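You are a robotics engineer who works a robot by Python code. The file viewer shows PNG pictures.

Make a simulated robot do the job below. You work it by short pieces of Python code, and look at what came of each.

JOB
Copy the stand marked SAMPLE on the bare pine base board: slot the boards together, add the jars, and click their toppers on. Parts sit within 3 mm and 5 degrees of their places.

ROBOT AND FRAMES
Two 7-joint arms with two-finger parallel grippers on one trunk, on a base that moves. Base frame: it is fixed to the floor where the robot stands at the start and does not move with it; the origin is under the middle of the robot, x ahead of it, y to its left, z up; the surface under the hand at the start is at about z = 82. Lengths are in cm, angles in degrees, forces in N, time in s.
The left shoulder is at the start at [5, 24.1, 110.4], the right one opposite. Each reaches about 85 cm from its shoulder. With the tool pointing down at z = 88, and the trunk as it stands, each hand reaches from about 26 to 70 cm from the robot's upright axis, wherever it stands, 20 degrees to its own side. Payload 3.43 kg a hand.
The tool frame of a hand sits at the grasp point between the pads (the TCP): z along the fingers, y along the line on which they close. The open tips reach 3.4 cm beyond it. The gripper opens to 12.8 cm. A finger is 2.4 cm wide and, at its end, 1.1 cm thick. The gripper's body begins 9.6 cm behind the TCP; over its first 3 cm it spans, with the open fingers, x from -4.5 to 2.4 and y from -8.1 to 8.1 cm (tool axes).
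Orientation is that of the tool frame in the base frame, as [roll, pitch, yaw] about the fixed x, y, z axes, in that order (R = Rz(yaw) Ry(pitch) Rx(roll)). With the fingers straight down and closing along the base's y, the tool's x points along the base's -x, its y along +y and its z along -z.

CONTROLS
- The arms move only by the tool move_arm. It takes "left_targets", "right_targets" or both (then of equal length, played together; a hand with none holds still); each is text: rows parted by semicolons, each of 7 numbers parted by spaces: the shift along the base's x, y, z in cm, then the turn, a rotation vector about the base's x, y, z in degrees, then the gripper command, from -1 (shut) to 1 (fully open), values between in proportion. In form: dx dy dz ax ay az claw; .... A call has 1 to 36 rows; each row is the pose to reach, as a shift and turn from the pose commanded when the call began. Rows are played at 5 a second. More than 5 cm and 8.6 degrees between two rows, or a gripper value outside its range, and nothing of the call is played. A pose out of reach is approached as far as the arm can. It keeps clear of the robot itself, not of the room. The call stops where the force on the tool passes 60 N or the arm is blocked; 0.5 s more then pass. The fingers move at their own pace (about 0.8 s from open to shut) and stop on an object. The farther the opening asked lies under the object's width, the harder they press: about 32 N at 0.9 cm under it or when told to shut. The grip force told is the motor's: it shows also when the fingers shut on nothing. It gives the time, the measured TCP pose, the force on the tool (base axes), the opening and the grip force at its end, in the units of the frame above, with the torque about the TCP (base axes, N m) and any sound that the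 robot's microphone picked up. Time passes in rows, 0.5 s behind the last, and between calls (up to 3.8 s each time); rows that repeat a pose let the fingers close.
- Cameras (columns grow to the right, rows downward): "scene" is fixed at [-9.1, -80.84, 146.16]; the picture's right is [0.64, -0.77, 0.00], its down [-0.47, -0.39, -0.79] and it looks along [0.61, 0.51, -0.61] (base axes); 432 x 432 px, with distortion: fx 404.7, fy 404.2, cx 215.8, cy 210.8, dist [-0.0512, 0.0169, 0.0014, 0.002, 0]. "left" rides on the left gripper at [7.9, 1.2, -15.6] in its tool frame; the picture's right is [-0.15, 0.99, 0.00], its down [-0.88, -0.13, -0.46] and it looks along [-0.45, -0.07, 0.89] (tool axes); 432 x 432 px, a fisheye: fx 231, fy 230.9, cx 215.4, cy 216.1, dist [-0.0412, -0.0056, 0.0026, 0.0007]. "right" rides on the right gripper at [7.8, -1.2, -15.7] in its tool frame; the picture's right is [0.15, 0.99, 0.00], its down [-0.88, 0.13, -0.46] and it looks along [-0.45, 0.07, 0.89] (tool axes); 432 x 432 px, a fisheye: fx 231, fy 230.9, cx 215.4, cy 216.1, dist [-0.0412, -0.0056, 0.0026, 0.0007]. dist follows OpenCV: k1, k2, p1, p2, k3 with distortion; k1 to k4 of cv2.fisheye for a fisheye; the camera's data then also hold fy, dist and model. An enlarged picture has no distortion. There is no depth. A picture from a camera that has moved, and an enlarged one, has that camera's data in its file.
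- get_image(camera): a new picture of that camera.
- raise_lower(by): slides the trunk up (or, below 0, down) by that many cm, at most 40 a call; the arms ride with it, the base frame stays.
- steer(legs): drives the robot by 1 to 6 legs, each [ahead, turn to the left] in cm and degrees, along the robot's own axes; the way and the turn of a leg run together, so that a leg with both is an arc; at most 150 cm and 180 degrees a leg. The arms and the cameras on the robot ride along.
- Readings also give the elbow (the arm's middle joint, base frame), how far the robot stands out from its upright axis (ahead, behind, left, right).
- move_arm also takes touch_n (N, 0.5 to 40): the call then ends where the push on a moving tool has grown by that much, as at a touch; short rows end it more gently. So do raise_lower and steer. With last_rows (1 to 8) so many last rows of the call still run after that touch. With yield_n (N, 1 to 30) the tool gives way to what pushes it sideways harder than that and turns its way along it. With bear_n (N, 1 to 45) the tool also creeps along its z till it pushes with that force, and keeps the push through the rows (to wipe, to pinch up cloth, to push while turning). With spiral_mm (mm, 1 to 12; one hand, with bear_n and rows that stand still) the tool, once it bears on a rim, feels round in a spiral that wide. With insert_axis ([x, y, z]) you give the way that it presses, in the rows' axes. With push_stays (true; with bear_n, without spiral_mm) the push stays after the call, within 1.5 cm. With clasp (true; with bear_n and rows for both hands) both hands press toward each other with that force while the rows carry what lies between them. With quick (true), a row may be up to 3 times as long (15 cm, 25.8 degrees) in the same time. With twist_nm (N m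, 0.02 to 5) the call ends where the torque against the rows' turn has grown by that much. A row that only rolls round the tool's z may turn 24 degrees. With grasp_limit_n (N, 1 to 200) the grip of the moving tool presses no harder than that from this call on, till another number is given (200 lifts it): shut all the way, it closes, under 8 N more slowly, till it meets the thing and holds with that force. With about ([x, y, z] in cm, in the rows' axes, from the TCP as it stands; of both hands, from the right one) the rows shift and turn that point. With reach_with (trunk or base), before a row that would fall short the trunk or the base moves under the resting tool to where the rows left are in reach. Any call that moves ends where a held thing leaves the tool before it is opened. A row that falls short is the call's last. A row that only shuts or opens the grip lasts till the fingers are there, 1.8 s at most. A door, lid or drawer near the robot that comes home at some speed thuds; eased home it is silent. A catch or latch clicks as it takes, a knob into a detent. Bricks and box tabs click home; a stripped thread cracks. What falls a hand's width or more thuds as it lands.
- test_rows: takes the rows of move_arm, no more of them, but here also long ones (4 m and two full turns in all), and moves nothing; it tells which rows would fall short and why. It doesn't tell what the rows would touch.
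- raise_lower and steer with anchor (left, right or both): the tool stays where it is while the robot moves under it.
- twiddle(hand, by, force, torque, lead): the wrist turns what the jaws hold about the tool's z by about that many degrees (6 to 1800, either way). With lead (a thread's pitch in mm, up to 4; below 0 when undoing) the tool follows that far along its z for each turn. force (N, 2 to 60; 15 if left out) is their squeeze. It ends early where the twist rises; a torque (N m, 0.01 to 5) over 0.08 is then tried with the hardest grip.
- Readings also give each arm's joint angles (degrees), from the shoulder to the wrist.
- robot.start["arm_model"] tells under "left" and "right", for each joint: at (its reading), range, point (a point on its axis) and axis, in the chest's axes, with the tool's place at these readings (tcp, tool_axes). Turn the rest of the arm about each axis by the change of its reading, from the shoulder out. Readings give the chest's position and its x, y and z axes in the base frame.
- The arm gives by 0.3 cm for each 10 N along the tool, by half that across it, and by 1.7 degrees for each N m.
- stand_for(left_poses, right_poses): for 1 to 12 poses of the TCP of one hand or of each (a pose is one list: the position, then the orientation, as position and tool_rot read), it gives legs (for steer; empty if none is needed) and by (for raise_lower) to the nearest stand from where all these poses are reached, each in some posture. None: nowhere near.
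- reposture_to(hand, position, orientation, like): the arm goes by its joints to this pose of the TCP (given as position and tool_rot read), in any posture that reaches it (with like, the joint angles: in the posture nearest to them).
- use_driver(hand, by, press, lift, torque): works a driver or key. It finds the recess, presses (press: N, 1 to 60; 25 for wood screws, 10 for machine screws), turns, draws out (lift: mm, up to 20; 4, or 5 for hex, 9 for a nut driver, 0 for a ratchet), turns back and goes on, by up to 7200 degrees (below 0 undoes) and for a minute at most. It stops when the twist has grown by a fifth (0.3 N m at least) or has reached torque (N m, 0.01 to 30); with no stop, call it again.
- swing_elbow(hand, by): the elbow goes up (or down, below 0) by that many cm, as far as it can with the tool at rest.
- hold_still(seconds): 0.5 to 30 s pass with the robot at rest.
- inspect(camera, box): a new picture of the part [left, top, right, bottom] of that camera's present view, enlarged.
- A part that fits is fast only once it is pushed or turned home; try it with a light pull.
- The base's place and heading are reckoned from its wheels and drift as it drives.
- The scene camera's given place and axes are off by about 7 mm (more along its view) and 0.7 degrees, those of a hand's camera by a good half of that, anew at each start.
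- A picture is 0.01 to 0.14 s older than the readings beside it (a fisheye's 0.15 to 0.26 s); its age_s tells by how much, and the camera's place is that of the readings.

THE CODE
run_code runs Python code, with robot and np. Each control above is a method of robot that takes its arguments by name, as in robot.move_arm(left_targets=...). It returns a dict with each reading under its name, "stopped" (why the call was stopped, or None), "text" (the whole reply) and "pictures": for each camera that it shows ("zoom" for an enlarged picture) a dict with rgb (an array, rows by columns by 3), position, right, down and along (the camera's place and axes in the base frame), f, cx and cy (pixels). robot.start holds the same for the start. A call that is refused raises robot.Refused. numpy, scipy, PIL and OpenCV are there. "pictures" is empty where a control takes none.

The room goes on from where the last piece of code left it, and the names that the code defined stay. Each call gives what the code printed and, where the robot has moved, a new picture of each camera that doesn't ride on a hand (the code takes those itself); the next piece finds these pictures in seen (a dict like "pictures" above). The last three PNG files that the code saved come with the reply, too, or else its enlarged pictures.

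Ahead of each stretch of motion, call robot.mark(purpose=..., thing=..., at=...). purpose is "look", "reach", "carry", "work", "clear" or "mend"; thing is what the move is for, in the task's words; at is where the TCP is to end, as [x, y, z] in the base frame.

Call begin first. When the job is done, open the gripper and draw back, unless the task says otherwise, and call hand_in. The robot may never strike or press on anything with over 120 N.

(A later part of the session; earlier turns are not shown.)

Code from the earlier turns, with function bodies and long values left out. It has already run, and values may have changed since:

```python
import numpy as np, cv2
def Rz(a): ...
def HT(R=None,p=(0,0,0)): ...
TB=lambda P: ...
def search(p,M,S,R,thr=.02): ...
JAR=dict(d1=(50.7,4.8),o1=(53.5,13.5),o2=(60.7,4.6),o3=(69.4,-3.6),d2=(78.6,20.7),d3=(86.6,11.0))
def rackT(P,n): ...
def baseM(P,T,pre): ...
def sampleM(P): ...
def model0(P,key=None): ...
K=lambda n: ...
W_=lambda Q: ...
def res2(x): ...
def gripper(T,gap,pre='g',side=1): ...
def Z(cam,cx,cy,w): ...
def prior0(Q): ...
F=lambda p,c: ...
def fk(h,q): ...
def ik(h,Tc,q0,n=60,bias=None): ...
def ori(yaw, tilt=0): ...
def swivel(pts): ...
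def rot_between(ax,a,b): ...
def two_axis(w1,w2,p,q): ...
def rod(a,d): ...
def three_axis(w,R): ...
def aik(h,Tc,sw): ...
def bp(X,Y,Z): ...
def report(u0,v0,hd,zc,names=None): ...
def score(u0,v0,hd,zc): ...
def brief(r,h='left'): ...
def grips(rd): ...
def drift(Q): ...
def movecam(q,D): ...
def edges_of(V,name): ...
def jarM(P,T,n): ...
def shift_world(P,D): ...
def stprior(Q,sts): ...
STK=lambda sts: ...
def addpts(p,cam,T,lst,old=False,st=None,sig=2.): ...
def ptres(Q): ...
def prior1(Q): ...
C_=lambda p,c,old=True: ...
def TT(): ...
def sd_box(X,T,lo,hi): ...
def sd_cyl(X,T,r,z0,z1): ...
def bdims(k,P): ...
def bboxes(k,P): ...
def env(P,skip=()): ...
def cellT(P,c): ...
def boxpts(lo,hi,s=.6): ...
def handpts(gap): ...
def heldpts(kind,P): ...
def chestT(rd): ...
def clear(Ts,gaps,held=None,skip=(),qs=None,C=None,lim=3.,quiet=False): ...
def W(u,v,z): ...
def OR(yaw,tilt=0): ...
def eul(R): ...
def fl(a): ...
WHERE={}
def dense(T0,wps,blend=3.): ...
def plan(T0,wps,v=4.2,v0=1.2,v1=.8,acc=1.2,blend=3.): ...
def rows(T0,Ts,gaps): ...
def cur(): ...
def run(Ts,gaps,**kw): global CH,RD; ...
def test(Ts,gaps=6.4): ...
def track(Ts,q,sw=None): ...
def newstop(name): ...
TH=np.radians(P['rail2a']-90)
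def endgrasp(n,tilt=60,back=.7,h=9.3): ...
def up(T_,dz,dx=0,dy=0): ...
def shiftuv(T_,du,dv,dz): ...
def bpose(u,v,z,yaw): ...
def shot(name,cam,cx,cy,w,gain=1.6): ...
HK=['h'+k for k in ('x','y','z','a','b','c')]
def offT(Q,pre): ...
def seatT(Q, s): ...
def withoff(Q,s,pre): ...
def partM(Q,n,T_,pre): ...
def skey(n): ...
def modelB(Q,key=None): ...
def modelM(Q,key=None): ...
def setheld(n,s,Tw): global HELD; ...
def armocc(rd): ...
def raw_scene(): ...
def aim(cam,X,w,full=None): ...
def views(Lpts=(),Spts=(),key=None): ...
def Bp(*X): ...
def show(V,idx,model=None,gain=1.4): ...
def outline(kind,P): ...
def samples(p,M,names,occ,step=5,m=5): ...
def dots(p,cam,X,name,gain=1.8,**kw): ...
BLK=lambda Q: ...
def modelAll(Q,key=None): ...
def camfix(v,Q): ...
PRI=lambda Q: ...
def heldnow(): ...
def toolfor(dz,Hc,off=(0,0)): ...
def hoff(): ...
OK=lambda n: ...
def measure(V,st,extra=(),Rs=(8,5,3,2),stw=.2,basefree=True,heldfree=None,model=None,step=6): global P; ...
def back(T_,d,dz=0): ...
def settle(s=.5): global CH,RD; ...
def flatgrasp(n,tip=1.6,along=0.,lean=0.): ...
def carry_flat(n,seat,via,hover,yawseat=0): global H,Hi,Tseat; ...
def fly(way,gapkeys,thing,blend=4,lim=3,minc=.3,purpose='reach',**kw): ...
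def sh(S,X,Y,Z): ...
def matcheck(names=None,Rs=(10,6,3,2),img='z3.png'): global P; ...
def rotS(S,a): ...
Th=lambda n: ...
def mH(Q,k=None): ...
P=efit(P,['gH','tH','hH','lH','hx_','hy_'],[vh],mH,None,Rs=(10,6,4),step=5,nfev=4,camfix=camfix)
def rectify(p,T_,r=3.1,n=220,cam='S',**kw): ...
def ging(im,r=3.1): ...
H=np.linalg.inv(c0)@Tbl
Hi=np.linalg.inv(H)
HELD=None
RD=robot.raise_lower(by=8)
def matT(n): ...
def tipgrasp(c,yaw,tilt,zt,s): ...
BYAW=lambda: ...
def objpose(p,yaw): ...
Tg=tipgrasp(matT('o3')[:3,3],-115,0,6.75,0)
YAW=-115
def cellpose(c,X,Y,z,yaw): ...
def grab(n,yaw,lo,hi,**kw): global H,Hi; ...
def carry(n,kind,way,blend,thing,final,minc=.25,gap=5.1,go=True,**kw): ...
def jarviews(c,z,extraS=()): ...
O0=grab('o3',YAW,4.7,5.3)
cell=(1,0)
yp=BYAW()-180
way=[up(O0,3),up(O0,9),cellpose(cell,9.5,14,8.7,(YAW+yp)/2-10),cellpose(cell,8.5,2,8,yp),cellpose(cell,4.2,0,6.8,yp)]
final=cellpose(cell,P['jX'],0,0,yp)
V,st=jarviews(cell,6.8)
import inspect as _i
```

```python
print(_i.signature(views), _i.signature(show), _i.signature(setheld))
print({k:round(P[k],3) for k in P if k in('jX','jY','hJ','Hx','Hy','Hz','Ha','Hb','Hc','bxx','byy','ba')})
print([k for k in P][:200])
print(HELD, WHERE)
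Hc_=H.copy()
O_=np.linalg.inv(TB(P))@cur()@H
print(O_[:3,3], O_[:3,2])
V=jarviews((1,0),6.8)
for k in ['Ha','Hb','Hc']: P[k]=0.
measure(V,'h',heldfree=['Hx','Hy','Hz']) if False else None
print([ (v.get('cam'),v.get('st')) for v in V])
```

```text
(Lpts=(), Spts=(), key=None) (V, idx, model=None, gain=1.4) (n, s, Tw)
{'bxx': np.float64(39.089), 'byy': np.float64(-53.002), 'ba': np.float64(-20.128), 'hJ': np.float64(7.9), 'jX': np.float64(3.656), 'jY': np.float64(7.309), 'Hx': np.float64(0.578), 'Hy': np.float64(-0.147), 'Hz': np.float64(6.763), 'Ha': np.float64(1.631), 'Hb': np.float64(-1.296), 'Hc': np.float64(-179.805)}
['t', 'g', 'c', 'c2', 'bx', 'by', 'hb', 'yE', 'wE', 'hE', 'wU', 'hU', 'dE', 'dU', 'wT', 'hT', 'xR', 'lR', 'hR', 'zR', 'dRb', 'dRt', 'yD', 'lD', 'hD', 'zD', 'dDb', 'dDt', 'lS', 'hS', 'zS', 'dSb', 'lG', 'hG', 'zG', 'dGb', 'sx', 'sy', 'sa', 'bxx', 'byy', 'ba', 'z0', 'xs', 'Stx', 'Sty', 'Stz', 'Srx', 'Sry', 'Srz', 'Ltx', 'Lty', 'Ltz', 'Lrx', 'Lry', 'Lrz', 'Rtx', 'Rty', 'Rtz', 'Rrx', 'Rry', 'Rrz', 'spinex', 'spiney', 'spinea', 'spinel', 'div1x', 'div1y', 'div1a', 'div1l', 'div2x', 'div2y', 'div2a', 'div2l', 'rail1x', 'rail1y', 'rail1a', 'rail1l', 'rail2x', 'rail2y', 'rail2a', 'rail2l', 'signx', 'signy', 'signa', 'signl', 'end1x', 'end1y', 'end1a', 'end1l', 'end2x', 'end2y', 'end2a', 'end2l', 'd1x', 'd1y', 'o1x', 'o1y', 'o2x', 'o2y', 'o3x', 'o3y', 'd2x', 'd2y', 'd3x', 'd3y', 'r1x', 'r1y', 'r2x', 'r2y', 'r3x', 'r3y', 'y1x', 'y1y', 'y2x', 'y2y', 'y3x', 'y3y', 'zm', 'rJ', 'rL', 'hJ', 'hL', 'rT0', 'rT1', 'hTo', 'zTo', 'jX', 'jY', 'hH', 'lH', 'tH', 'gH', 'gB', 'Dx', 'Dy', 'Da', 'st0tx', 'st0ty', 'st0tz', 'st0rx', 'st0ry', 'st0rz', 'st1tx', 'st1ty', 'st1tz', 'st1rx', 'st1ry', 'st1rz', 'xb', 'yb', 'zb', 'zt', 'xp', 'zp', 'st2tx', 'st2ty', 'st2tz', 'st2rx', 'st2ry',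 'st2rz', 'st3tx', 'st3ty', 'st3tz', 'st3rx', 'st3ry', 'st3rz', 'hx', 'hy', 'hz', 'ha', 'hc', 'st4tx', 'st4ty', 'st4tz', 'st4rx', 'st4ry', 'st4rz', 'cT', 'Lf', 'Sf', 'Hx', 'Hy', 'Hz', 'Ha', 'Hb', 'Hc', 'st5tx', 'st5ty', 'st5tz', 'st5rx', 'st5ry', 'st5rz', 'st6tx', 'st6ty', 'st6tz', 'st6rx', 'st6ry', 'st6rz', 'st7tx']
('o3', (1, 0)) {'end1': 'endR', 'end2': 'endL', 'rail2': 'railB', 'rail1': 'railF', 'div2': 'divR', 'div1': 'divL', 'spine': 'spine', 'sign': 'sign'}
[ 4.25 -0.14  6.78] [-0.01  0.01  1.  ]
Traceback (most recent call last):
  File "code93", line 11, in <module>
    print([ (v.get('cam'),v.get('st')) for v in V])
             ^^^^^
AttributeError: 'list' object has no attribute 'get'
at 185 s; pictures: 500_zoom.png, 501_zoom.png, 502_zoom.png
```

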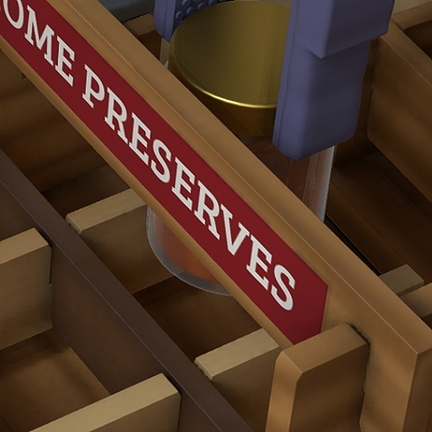

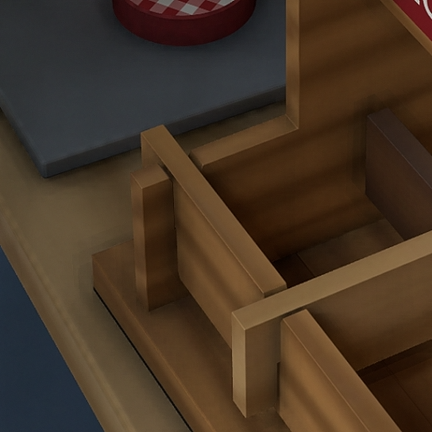

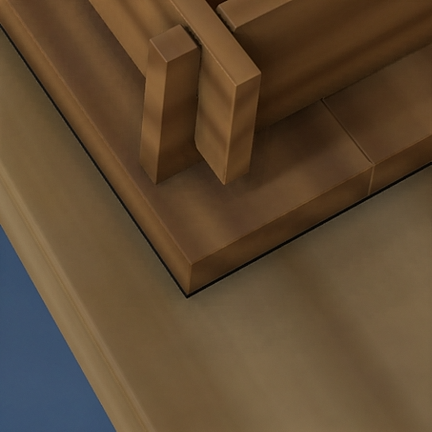

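```python
print(type(V),len(V),type(V[1]),V[1])
V,st=V
measure(V,st,heldfree=['Hx','Hy','Hz'])
print({k:round(float(P[k]),3) for k in P if k in('Hx','Hy','Hz','Ha','Hb','Hc','bxx','byy','ba')})
print({k:round(float(P[k]),3) for k in P if k in('t','yD','xR','hD','zD','hR','zR','zS','hS','zG','hG','rJ','rL','hL')})
show(V,[0,5])
```

```text
<class 'tuple'> 2 <class 'str'> st26
views: [(241, 0.38), (840, 0.36), (610, 0.29), (879, 0.38), (1190, 0.31), (513, 0.3), (736, 0.3), (591, 0.3), (423, 0.26)]
Hx=0.556(0.01) Hy=-0.105(0.02) Hz=6.716(0.03) st26tx=-0.130(0.03) st26ty=0.065(0.03) st26tz=0.135(0.02) st26rx=-0.118(0.05) st26ry=-0.063(0.06) st26rz=-0.142(0.04) bxx=39.090(0.00) byy=-53.001(0.00) ba=-20.128(0.02)
{'bxx': 39.09, 'byy': -53.001, 'ba': -20.128, 'Hx': 0.556, 'Hy': -0.105, 'Hz': 6.716, 'Ha': 0.0, 'Hb': 0.0, 'Hc': 0.0}
{'t': 0.887, 'xR': 7.307, 'hR': 4.766, 'zR': 1.259, 'yD': 3.655, 'hD': 4.172, 'zD': 1.878, 'hS': 3.752, 'zS': 2.289, 'hG': 4.463, 'zG': 11.586, 'rJ': 2.813, 'rL': 2.554, 'hL': 1.096}
at 185 s; pictures: z1.png, z2.png
```

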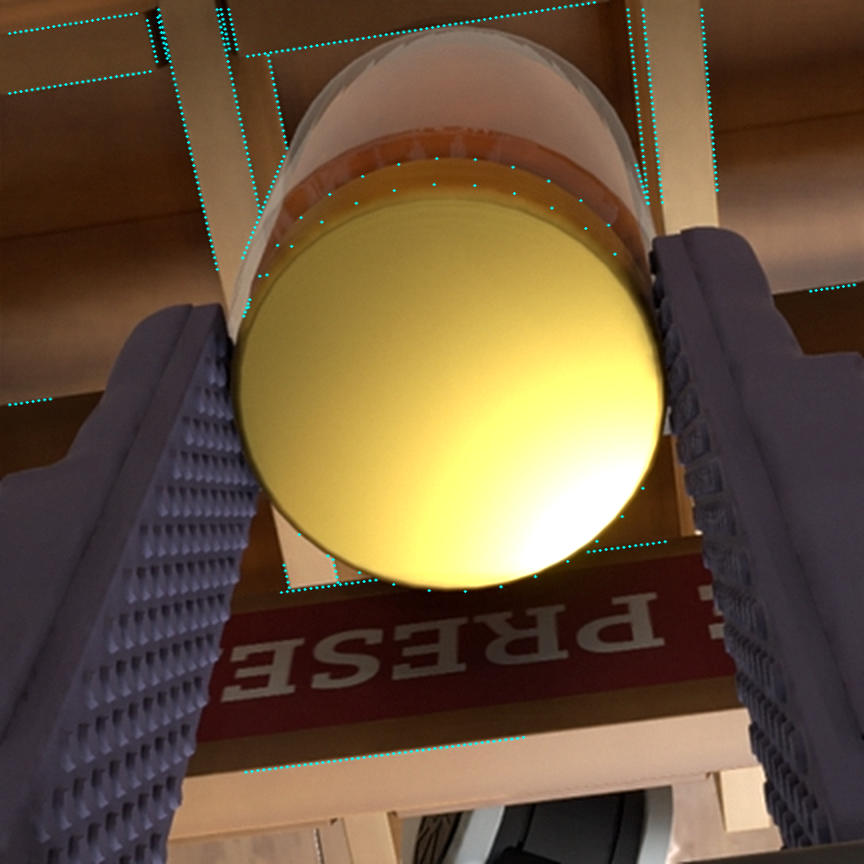

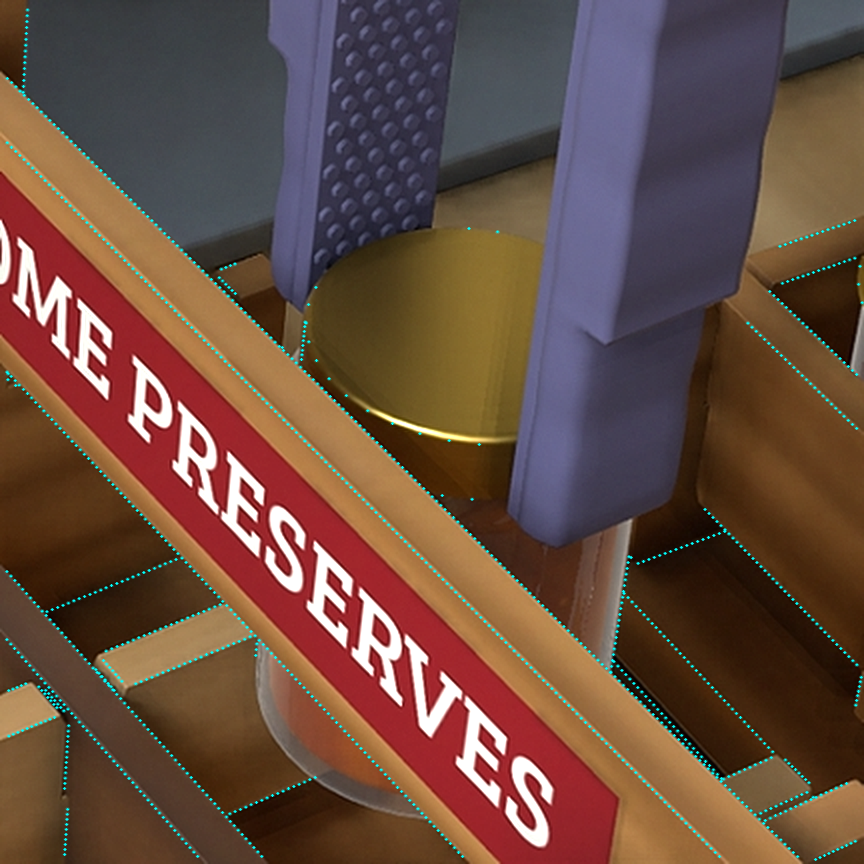

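```python
def lowerjar(thing,tn=3.5):
    c0=cur(); dx,dy,z=-P['Hx'],-P['Hy'],P['Hz']
    Ts=[sh(c0,dx,dy,-min(.35,z-6.35))]+[sh(c0,dx,dy,-(z-h)) for h in (5.4,3.8,2.2,1.0,.4,.1,-.1,-.3)]
    clear(Ts,5.1,skip=[HELD[0]],lim=1.5)
    robot.mark(purpose='carry',thing=thing,at=fl(sh(c0,dx,dy,-z)[:3,3]))
    run(Ts,0,touch_n=tn)
    O_=np.linalg.inv(TB(P))@cur()@H; print('jar by arm',O_[:3,3],O_[:3,2],'went',(cur()-c0)[2,3],'of',-z)
lowerjar('orange jar')
```

```text
clearance: [(0.42, 'fingers', 'div2', 8), (0.45, 'fingers', 'div1', 8)]
t 188.6 stopped stopped in row 9 (left hand): the force on the tool changed by as much as was asked; the commanded pose now lies on the row's line, as far along as the tool got | pos [42.55, -54.18, 93.94] uv [ 60.48 -32.99  93.94] rot [-179.8, 0.0, -19.9] F [-1.2, 0.9, -1.7] M [0.0, 0.01, 0.03] gap 5.02 grip 31.7
   q [91.0, 19.6, -92.9, 76.4, 91.6, -87.9, -91.9] elbow [ 55.76  -3.51 118.68] chest [2.5, -18.47, 118.31]
    ["left joints allow a turn about the tool's z of: [80.0, -260.0]", "stopped in row 9 (left hand): the force on the tool changed by as much as was asked; the commanded pose now lies on the row's line, as far along as the tool got"]
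   off aim (tool axes):  [ 0.05 -0.09 -0.35] [ 0. -0.  0.]
jar by arm [3.74 0.06 0.11] [-0.01  0.01  1.  ] went -6.670000000000002 of -6.7163630793754034
at 189 s; pictures: scene
```

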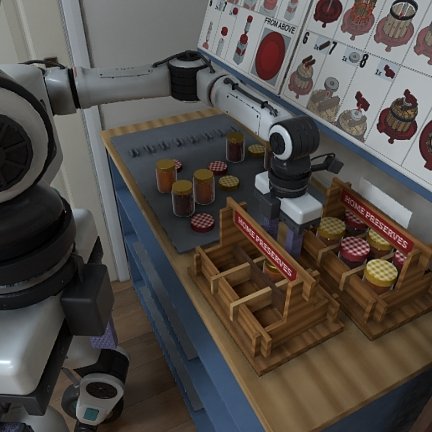

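```python
P['Hx'],P['Hy'],P['Hz']=.0,.0,.03
V,st=jarviews((1,0),0)
measure(V,st,heldfree=['Hx','Hy','Hz'])
show(V,[0,5])
```

```text
views: [(425, 0.32), (642, 0.32), (556, 0.29), (713, 0.5), (970, 0.34), (738, 0.24), (765, 0.26), (593, 0.31), (420, 0.33)]
Hx=0.029(0.01) Hy=0.042(0.01) Hz=0.070(0.03) st27tx=-0.074(0.03) st27ty=-0.011(0.02) st27tz=-0.017(0.01) st27rx=-0.165(0.05) st27ry=-0.128(0.06) st27rz=-0.078(0.03) bxx=39.084(0.00) byy=-53.008(0.00) ba=-20.119(0.02)
at 189 s; pictures: z1.png, z2.png
```

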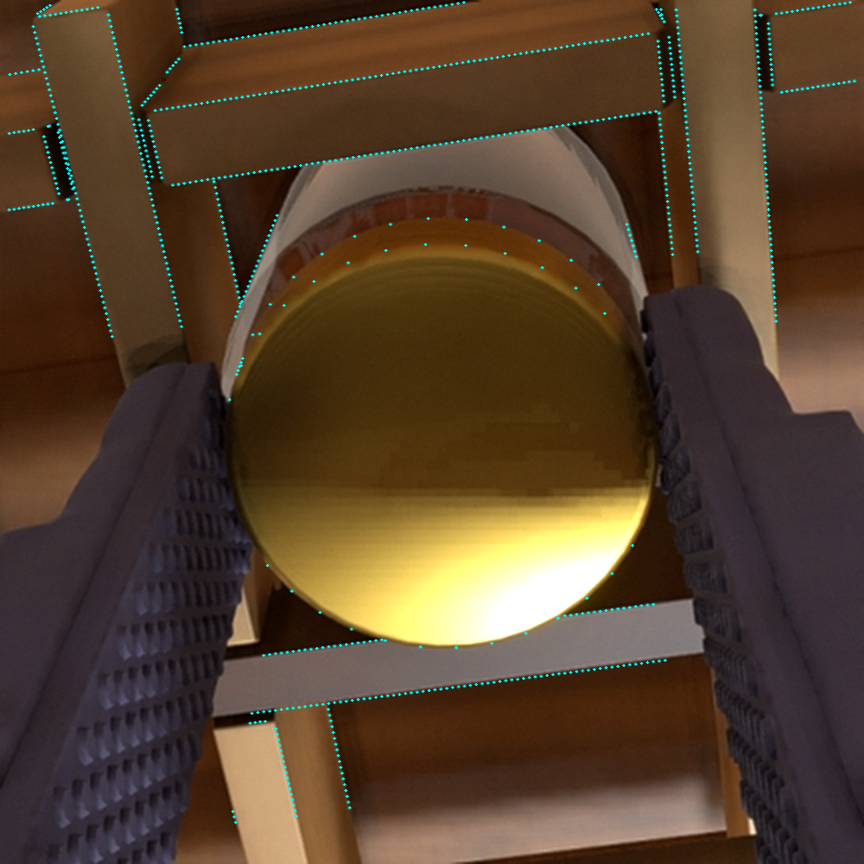

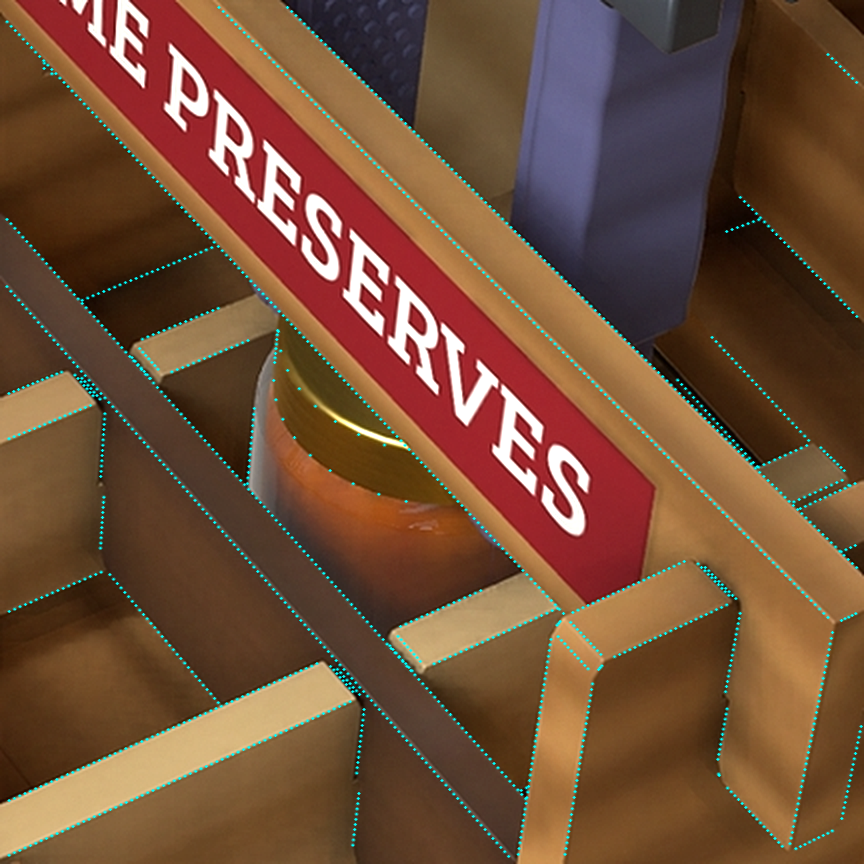

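```python
matcheck()
print({k:round(float(P[k]),2) for k in ('wE','hE','wU','hU','wT','hT','yE','lG','lS')})
WHERE['o3']=(1,0); HELD=None
c0=cur()
for yw in (-158,-140,-120):
    G=tipgrasp(matT('d1')[:3,3],yw,0,6.75,0)
    way=[sh(c0,0,0,0.0),sh(c0,.8,0,3.2),sh(c0,3,10,4.5),up(G,6),up(G,2.5)]
    A,ph=plan(c0,way[1:],blend=3,v0=1.,v1=.5,acc=1.1)
    print(yw,len(A)); clear(A,6.5,lim=2.5); r_=test(A)
```

```text
{'d1': ([54.05, 0.12], 0.0), 'o1': ([53.97, 11.89], 0.0), 'o2': ([60.91, 2.67], 0.0), 'd2': ([78.59, 18.14], 0.01), 'd3': ([86.38, 8.51], 0.01), 'r1': ([56.01, -7.13], 0.0), 'r2': ([70.64, 14.35], 0.0), 'r3': ([58.98, 21.22], 0.0), 'y1': ([69.96, 5.72], 0.01), 'y2': ([78.07, -5.93], 0.0), 'y3': ([86.5, 18.3], 0.02)}
{'wE': 8.99, 'hE': 5.99, 'wU': 2.93, 'hU': 15.02, 'wT': 2.93, 'hT': 1.51, 'yE': 10.96, 'lG': 13.01, 'lS': 10.02}
-158 13
clearance: [(0.69, 'fingers', 'o3', 0), (1.0, 'fingers', 'end2', 5), (1.5, 'fingers', 'd1', 12), (2.2, 'fingers', 'div2', 0), (2.23, 'fingers', 'div1', 0), (2.23, 'fingers', 'sign', 0)]
every row is in reach
-140 13
clearance: [(0.69, 'fingers', 'o3', 0), (1.31, 'fingers', 'end2', 5), (1.5, 'fingers', 'd1', 12), (2.2, 'fingers', 'div2', 0), (2.23, 'fingers', 'div1', 0), (2.23, 'fingers', 'sign', 0)]
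every row is in reach
-120 15
clearance: [(0.68, 'fingers', 'o3', 0), (1.5, 'fingers', 'd1', 14), (1.71, 'fingers', 'end2', 5), (2.17, 'fingers', 'div2', 0), (2.19, 'fingers', 'div1', 0), (2.23, 'fingers', 'sign', 0), (2.3, 'fingers', 'o2', 14)]
every row is in reach
at 189 s; pictures: scene, z3.png
```

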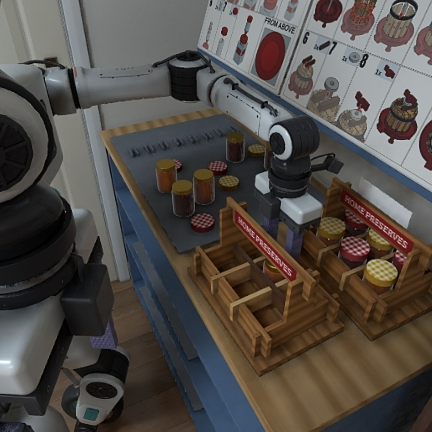

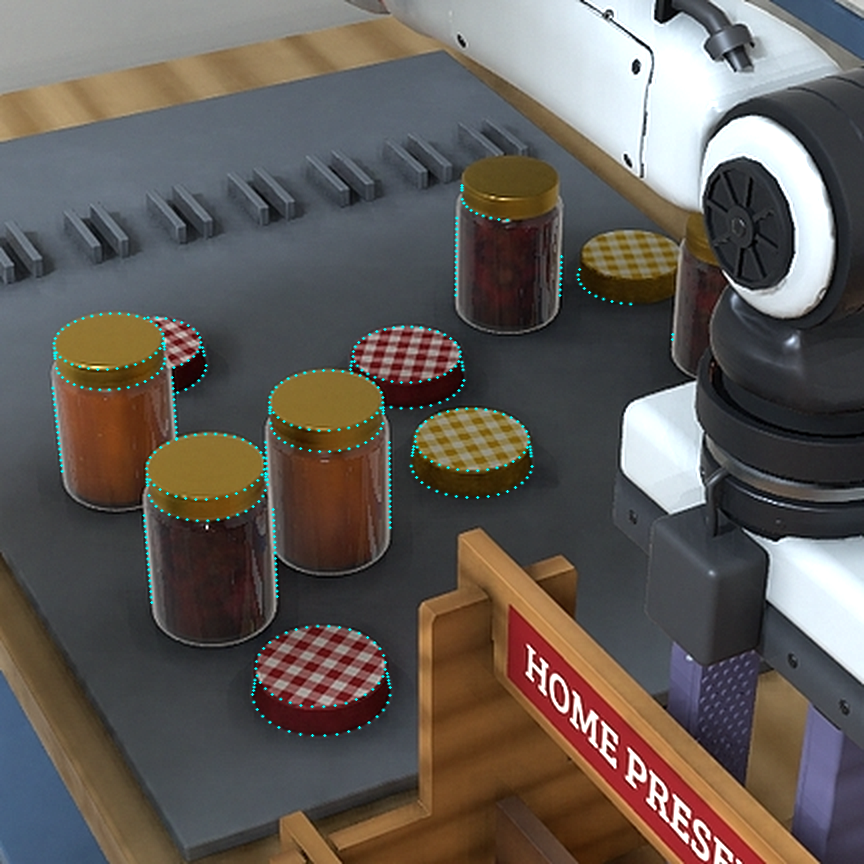

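```python
def release(gap,thing):
    robot.mark(purpose='clear',thing=thing,at=fl(cur()[:3,3])); run([cur()],gap)
release(6.4,'orange jar')
c0=cur(); yw=-158
G=tipgrasp(matT('d1')[:3,3],yw,0,6.75,0)
fly([sh(c0,.8,0,3.2),sh(c0,3.5,10.5,4.5),up(G,5),G],[6.4,6.6,7,7,7],'dark jar',blend=3,lim=2.)
settle()
print('off',(np.linalg.inv(G)@cur())[:3,3])
p=shot('z1.png','left',215,230,200)
```

```text
t 189.1 stopped None | pos [42.55, -54.19, 93.95] uv [ 60.48 -33.    93.95] rot [-179.8, 0.1, -19.9] F [0.3, -0.2, 0.1] M [0.01, 0.03, 0.03] gap 6.41 grip 0.0
   q [91.0, 19.5, -92.9, 76.3, 91.6, -88.0, -91.9] elbow [ 56.    -3.64 118.91] chest [2.5, -18.46, 118.32]
    ["left joints allow a turn about the tool's z of: [80.0, -260.0]"]
   off aim (tool axes):  [ 0.    0.01 -0.01] [-0.  -0.1  0. ]
13 rows
clearance: [(0.74, 'fingers', 'o3', 0), (0.77, 'fingers', 'd1', 12), (1.29, 'fingers', 'end2', 5)]
every row is in reach
t 192.1 stopped None | pos [49.67, -21.17, 93.18] uv [53.99  0.15 93.18] rot [179.9, -0.1, -1.5] F [0.8, -0.8, -0.4] M [-0.01, 0.02, 0.0] gap 7.0 grip 0.0
   q [91.0, 86.0, -93.8, 131.5, 88.2, -87.8, -84.6] elbow [ 43.88  28.3  117.94] chest [2.56, -18.48, 117.91]
    ["left joints allow a turn about the tool's z of: [80.0, -250.0]"]
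   off aim (tool axes):  [-0.04 -0.05 -0.08] [-0.1   0.1   0.25]
settled by [0.   0.   0.01] [ 0.   0.1 -0.1] F [-0.7, -0.1, -0.7]
off [-0.04 -0.05 -0.09]
at 193 s; pictures: scene, z1.png
```

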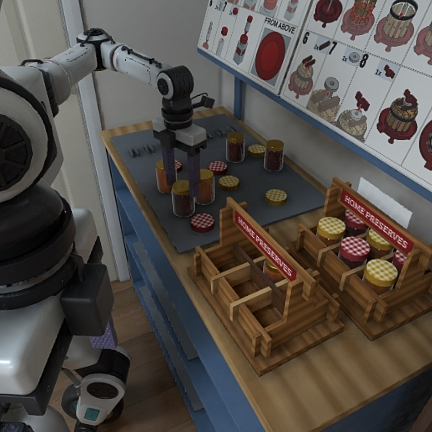

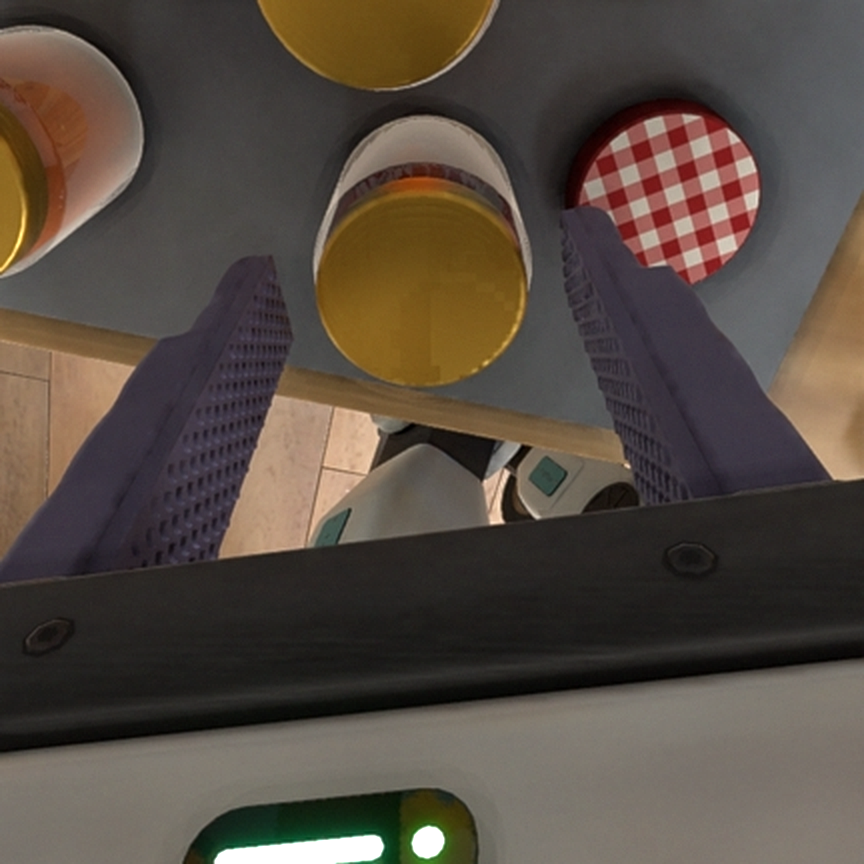

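```python
robot.mark(purpose='reach',thing='dark jar',at=fl(cur()[:3,3]))
O=grab('d1',yw,4.8,5.3)
cell=(1,-1); yp=BYAW()-180+19; X0,Y0=cell[0]*P['jX'],cell[1]*P['jY']
final=cellpose(cell,X0,Y0,0,yp)
way=[up(O,4.),cellpose(cell,6.6,17,9.3,yp),cellpose(cell,7.0,9,9.3,yp),cellpose(cell,4.4,Y0+1,9.3,yp),cellpose(cell,X0+.5,Y0,6.8,yp)]
print(carry('d1','jar',way,3,'dark jar',final,go=False))
```

```text
t 193.7 stopped None | pos [49.67, -21.18, 93.18] uv [54.    0.14 93.18] rot [179.9, -0.1, -1.4] F [1.1, -0.5, -0.1] M [0.0, 0.0, 0.0] gap 4.96 grip 32.4
   q [91.0, 86.0, -93.8, 131.5, 88.1, -87.8, -84.5] elbow [ 43.88  28.3  117.94] chest [2.56, -18.48, 117.91]
    ["left joints allow a turn about the tool's z of: [80.0, -250.0]"]
   off aim (tool axes):  [0.   0.01 0.01] [-0.  -0.1 -0. ]
part in hand [ 0.03 -0.01 10.23]
16 rows
clearance: [(0.63, 'held', 'end1', 14), (0.78, 'held', 'rail2', 14), (0.85, 'held', 'div2', 14), (0.9, 'held', 'sign', 14), (0.95, 'fingers', 'end1', 14), (1.15, 'held', 'end2', 7), (1.18, 'held', 'spine', 14), (1.34, 'fingers', 'sign', 14), (1.34, 'held', 'o3', 12), (1.66, 'held', 'o2', 1)]
at the seat clearance: [(0.37, 'fingers', 'end1', 0), (0.5, 'fingers', 'sign', 0), (0.52, 'fingers', 'o3', 0), (0.75, 'fingers', 'div2', 0), (1.05, 'fingers', 'spine', 0), (1.12, 'fingers', 'rail2', 0)]
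every row is in reach
True
at 194 s; pictures: scene
```

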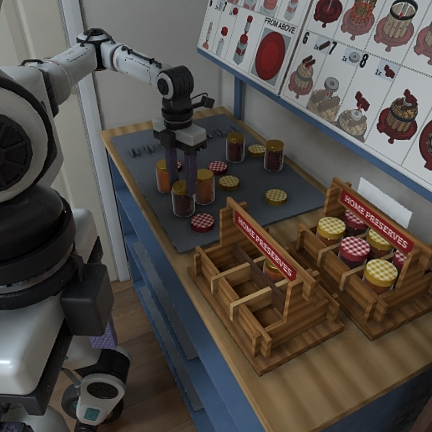

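```python
way=[up(O,4.5),cellpose(cell,7.4,17,9.5,yp),cellpose(cell,7.5,8.5,9.5,yp),cellpose(cell,4.5,Y0+.7,9.5,yp),cellpose(cell,X0+.5,Y0,6.8,yp)]
carry('d1','jar',way,3,'dark jar',final)
def jarhover(n,cell):
    global HELD,V,st
    HELD=(n,cell); O_=np.linalg.inv(TB(P))@cur()@H
    P['Hx'],P['Hy'],P['Hz']=O_[0,3]-cell[0]*P['jX'],O_[1,3]-cell[1]*P['jY'],O_[2,3]; P['Ha']=P['Hb']=P['Hc']=0.
    print('by arm',[round(P[k],2) for k in('Hx','Hy','Hz')],O_[:3,2])
    V,st=jarviews(cell,O_[2,3]); measure(V,st,heldfree=['Hx','Hy','Hz']); show(V,[0,len(V)-4])
jarhover('d1',cell)
```

```text
16 rows
clearance: [(0.63, 'held', 'end1', 14), (0.78, 'held', 'rail2', 14), (0.85, 'held', 'div2', 14), (0.9, 'held', 'sign', 14), (0.95, 'fingers', 'end1', 14), (1.18, 'held', 'spine', 14), (1.34, 'fingers', 'sign', 14), (1.59, 'held', 'o2', 1), (1.6, 'held', 'o3', 9), (1.73, 'held', 'end2', 7)]
at the seat clearance: [(0.37, 'fingers', 'end1', 0), (0.5, 'fingers', 'sign', 0), (0.52, 'fingers', 'o3', 0), (0.75, 'fingers', 'div2', 0), (1.05, 'fingers', 'spine', 0), (1.12, 'fingers', 'rail2', 0)]
every row is in reach
t 197.3 stopped None | pos [40.53, -61.38, 100.73] uv [ 61.47 -40.4  100.73] rot [179.9, -0.1, -1.4] F [0.0, -0.5, -3.2] M [0.0, 0.01, 0.0] gap 4.96 grip 32.3
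   q [95.6, 2.9, -88.6, 51.3, 93.3, -94.7, -81.4] elbow [ 52.69 -11.79 121.49] chest [2.69, -18.51, 118.61]
    ["left joints allow a turn about the tool's z of: [90.0, -250.0]"]
   off aim (tool axes):  [ 0.1   0.08 -0.01] [-0.   -0.    0.13]
settled by [0.   0.02 0.01] [ 0. -0. -0.] F [0.1, 0.3, -2.2]
by arm [np.float64(0.62), np.float64(-0.03), np.float64(6.82)] [-0.  0.  1.]
views: [(316, 0.62), (845, 0.41), (1100, 0.35), (448, 0.4), (1189, 0.32), (628, 0.26), (703, 0.32), (588, 0.24), (424, 0.32)]
Hx=0.577(0.01) Hy=-0.113(0.01) Hz=6.733(0.02) st28tx=-0.126(0.03) st28ty=-0.005(0.03) st28tz=0.126(0.02) st28rx=0.009(0.06) st28ry=-0.043(0.05) st28rz=-0.157(0.03) bxx=39.090(0.00) byy=-53.000(0.00) ba=-20.150(0.02)
at 198 s; pictures: scene, z1.png, z2.png
```

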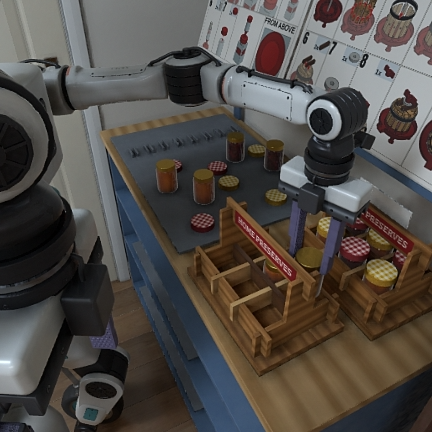

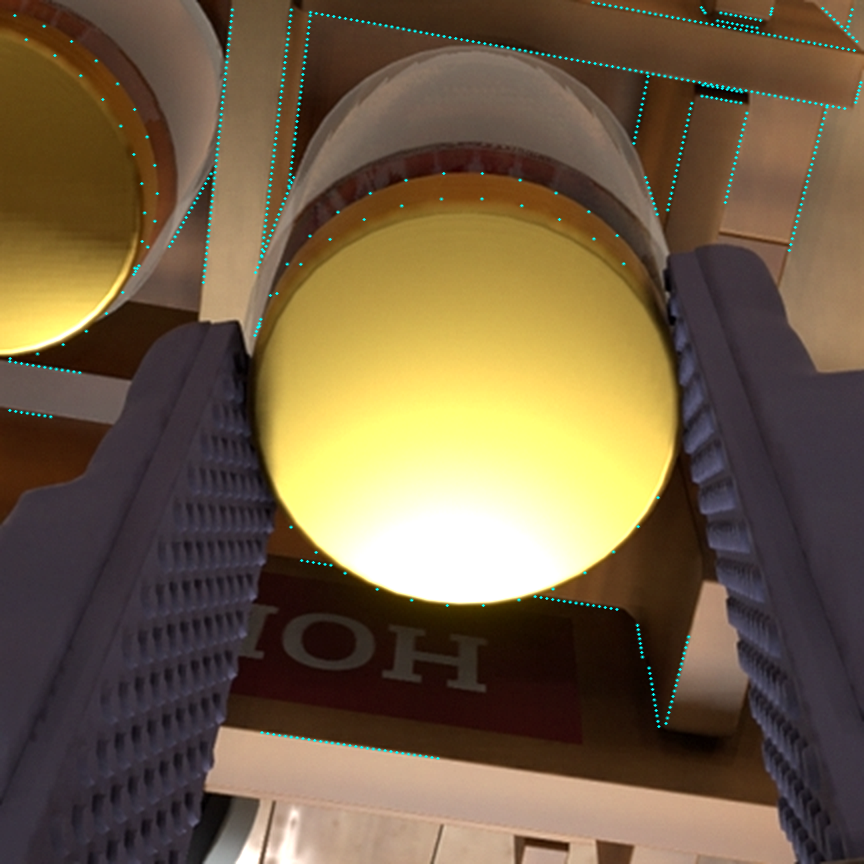

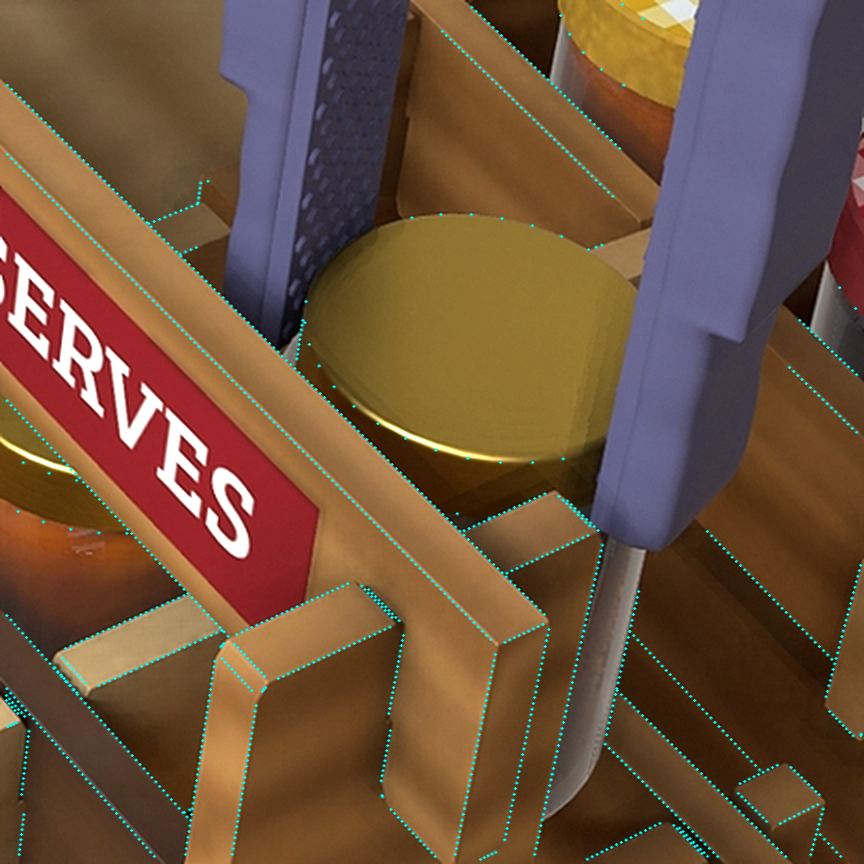

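```python
lowerjar('dark jar')
def seatcheck(cell):
    global V,st
    P['Hx'],P['Hy'],P['Hz']=.0,.0,.03
    V,st=jarviews(cell,0); measure(V,st,heldfree=['Hx','Hy','Hz']); show(V,[0,len(V)-4])
seatcheck(cell)
```

```text
clearance: [(0.44, 'fingers', 'end1', 7), (0.54, 'fingers', 'div2', 8), (0.61, 'fingers', 'o3', 8), (0.66, 'fingers', 'sign', 8), (1.05, 'fingers', 'rail2', 8), (1.05, 'fingers', 'spine', 8)]
t 201.8 stopped stopped in row 9 (left hand): the force on the tool changed by as much as was asked; the commanded pose now lies on the row's line, as far along as the tool got | pos [39.9, -61.09, 93.93] uv [ 60.77 -40.38  93.93] rot [179.9, -0.1, -1.4] F [-0.1, 0.6, -2.5] M [0.02, -0.03, 0.0] gap 4.96 grip 31.9
   q [90.2, 4.2, -92.2, 55.1, 91.3, -88.3, -79.2] elbow [ 53.17 -11.48 118.39] chest [2.56, -18.41, 118.24]
    ["left joints allow a turn about the tool's z of: [90.0, -250.0]", "stopped in row 9 (left hand): the force on the tool changed by as much as was asked; the commanded pose now lies on the row's line, as far along as the tool got"]
   off aim (tool axes):  [-0.13  0.04 -0.22] [ 0. -0. -0.]
jar by arm [ 3.59 -7.31  0.01] [ 0. -0.  1.] went -6.809999999999988 of -6.733348136211121
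views: [(419, 0.49), (682, 0.38), (869, 0.39), (330, 0.53), (946, 0.32), (710, 0.27), (678, 0.29), (588, 0.29), (421, 0.32)]
Hx=-0.083(0.02) Hy=0.039(0.01) Hz=-0.041(0.07) st29tx=-0.078(0.03) st29ty=-0.019(0.02) st29tz=0.066(0.02) st29rx=-0.103(0.05) st29ry=-0.157(0.06) st29rz=-0.108(0.03) bxx=39.085(0.00) byy=-53.008(0.00) ba=-20.125(0.02)
at 202 s; pictures: scene, z1.png, z2.png
```

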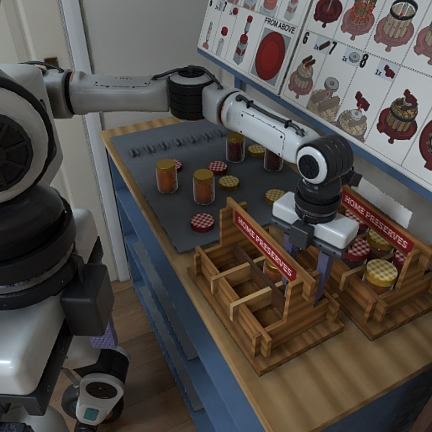

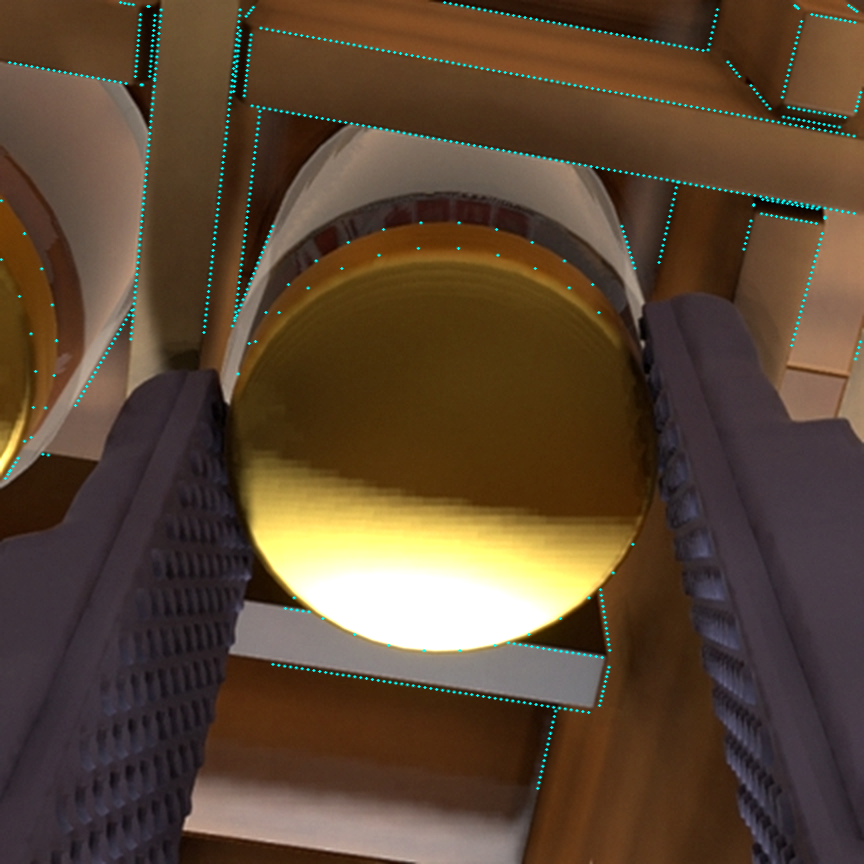

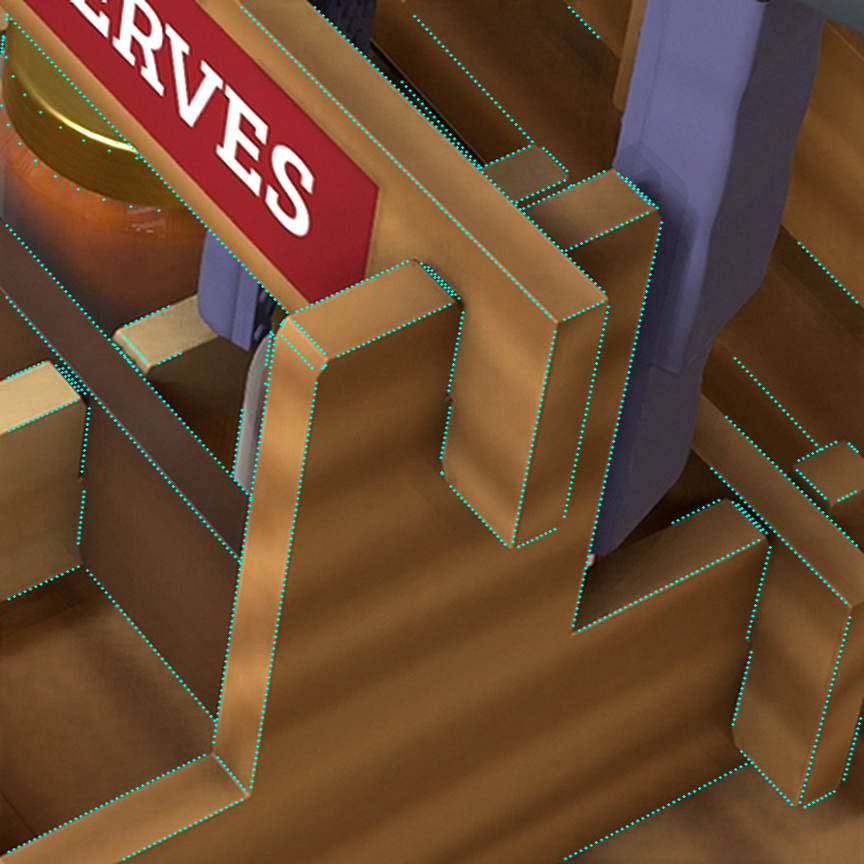

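```python
WHERE['d1']=cell; HELD=None
def setoff(n,x,y):
    for k,v in zip('xyzabc',(x,y,0,0,0,0)): P['o_'+n+k]=v
setoff('d1',P['Hx'],P['Hy']); setoff('o3',.03,.04)
matcheck(img=None)
c0=cur(); yw=-90
G=tipgrasp(matT('o2')[:3,3],yw,0,6.75,0)
way=[sh(c0,.9,0,3.4),rotS(sh(c0,4.2,17,4.8),12),up(G,5),G]
A,ph=plan(c0,way,blend=3,v0=1.,v1=.5,acc=1.1); print(len(A)); clear(A,np.interp(ph,range(5),[5.7,5.7,6.5,7,7]),lim=2.2); test(A);
```

```text
{'o1': ([53.97, 11.89], 0.0), 'o2': ([60.91, 2.67], 0.0), 'd2': ([78.59, 18.14], 0.0), 'd3': ([86.38, 8.51], 0.0), 'r1': ([56.01, -7.13], 0.0), 'r2': ([70.64, 14.35], 0.0), 'r3': ([58.98, 21.22], 0.0), 'y1': ([69.96, 5.72], 0.0), 'y2': ([78.07, -5.94], 0.01), 'y3': ([86.5, 18.3], 0.0)}
17
clearance: [(0.39, 'fingers', 'd1', 0), (0.66, 'fingers', 'end1', 0), (0.71, 'fingers', 'o3', 0), (0.77, 'fingers', 'o2', 16), (0.84, 'fingers', 'sign', 0), (1.11, 'fingers', 'end2', 5), (2.17, 'fingers', 'div2', 0)]
every row is in reach
at 202 s; pictures: scene, 573_zoom.png, 574_zoom.png, 575_zoom.png
```

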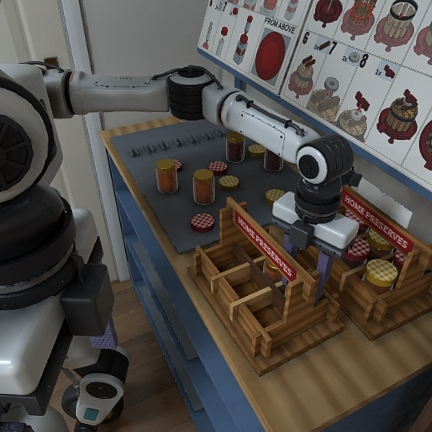

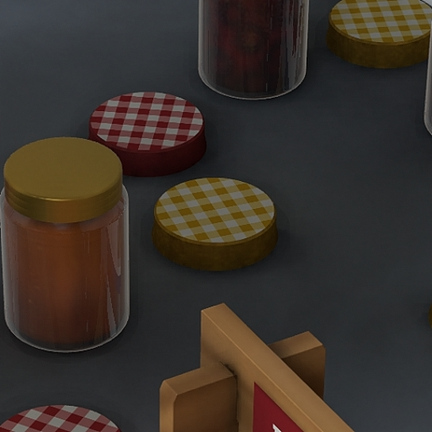

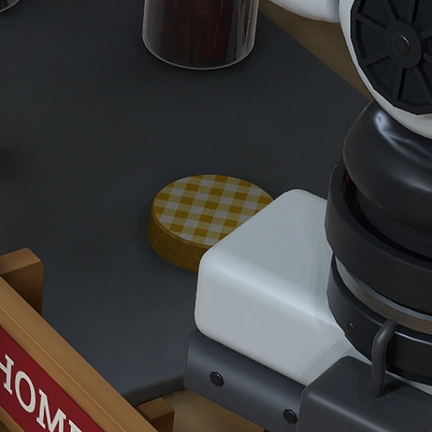

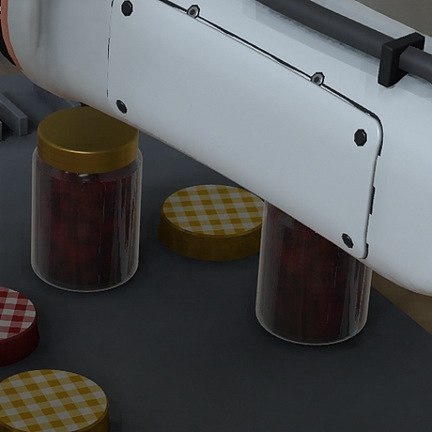

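```python
release(5.7,'dark jar')
c0=cur()
way=[sh(c0,.8,0,4.2),rotS(sh(c0,4.8,17,5.2),12),up(G,5),G]
fly(way,[5.7,5.7,6.5,7,7],'orange jar',blend=3,lim=2.2)
settle()
print('off',(np.linalg.inv(G)@cur())[:3,3])
p=shot('z1.png','left',215,230,200)
```

```text
t 202.5 stopped None | pos [39.92, -61.09, 93.94] uv [ 60.79 -40.37  93.94] rot [179.9, -0.1, -1.4] F [0.3, -0.6, -0.8] M [0.0, 0.04, 0.02] gap 5.69 grip 0.0
   q [90.2, 4.2, -92.1, 55.0, 91.3, -88.3, -79.3] elbow [ 52.89 -11.46 118.37] chest [2.56, -18.4, 118.24]
    ["left joints allow a turn about the tool's z of: [90.0, -250.0]"]
   off aim (tool axes):  [ 0.02 -0.   -0.01] [ 0. -0. -0.]
17 rows
clearance: [(0.45, 'fingers', 'd1', 0), (0.58, 'fingers', 'end1', 0), (0.73, 'fingers', 'o3', 0), (0.76, 'fingers', 'sign', 0), (0.77, 'fingers', 'o2', 16), (1.72, 'fingers', 'end2', 5)]
every row is in reach
t 206.6 stopped None | pos [56.86, -21.62, 93.14] uv [60.78  2.58 93.14] rot [-180.0, -0.1, 67.0] F [0.0, -0.5, 0.2] M [-0.02, -0.03, 0.0] gap 6.99 grip 0.1
   q [86.3, 84.3, -89.7, 116.7, 88.1, -87.2, -29.2] elbow [ 44.54  27.89 118.19] chest [2.69, -18.48, 118.53]
    ["left joints allow a turn about the tool's z of: [140.0, -200.0]"]
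   off aim (tool axes):  [-0.09 -0.14 -0.04] [ 0.    0.1  -0.25]
settled by [0.01 0.01 0.02] [ 0.  -0.  -0.1] F [-0.8, -0.3, 0.4]
off [-0.08 -0.13 -0.06]
at 207 s; pictures: scene, z1.png
```

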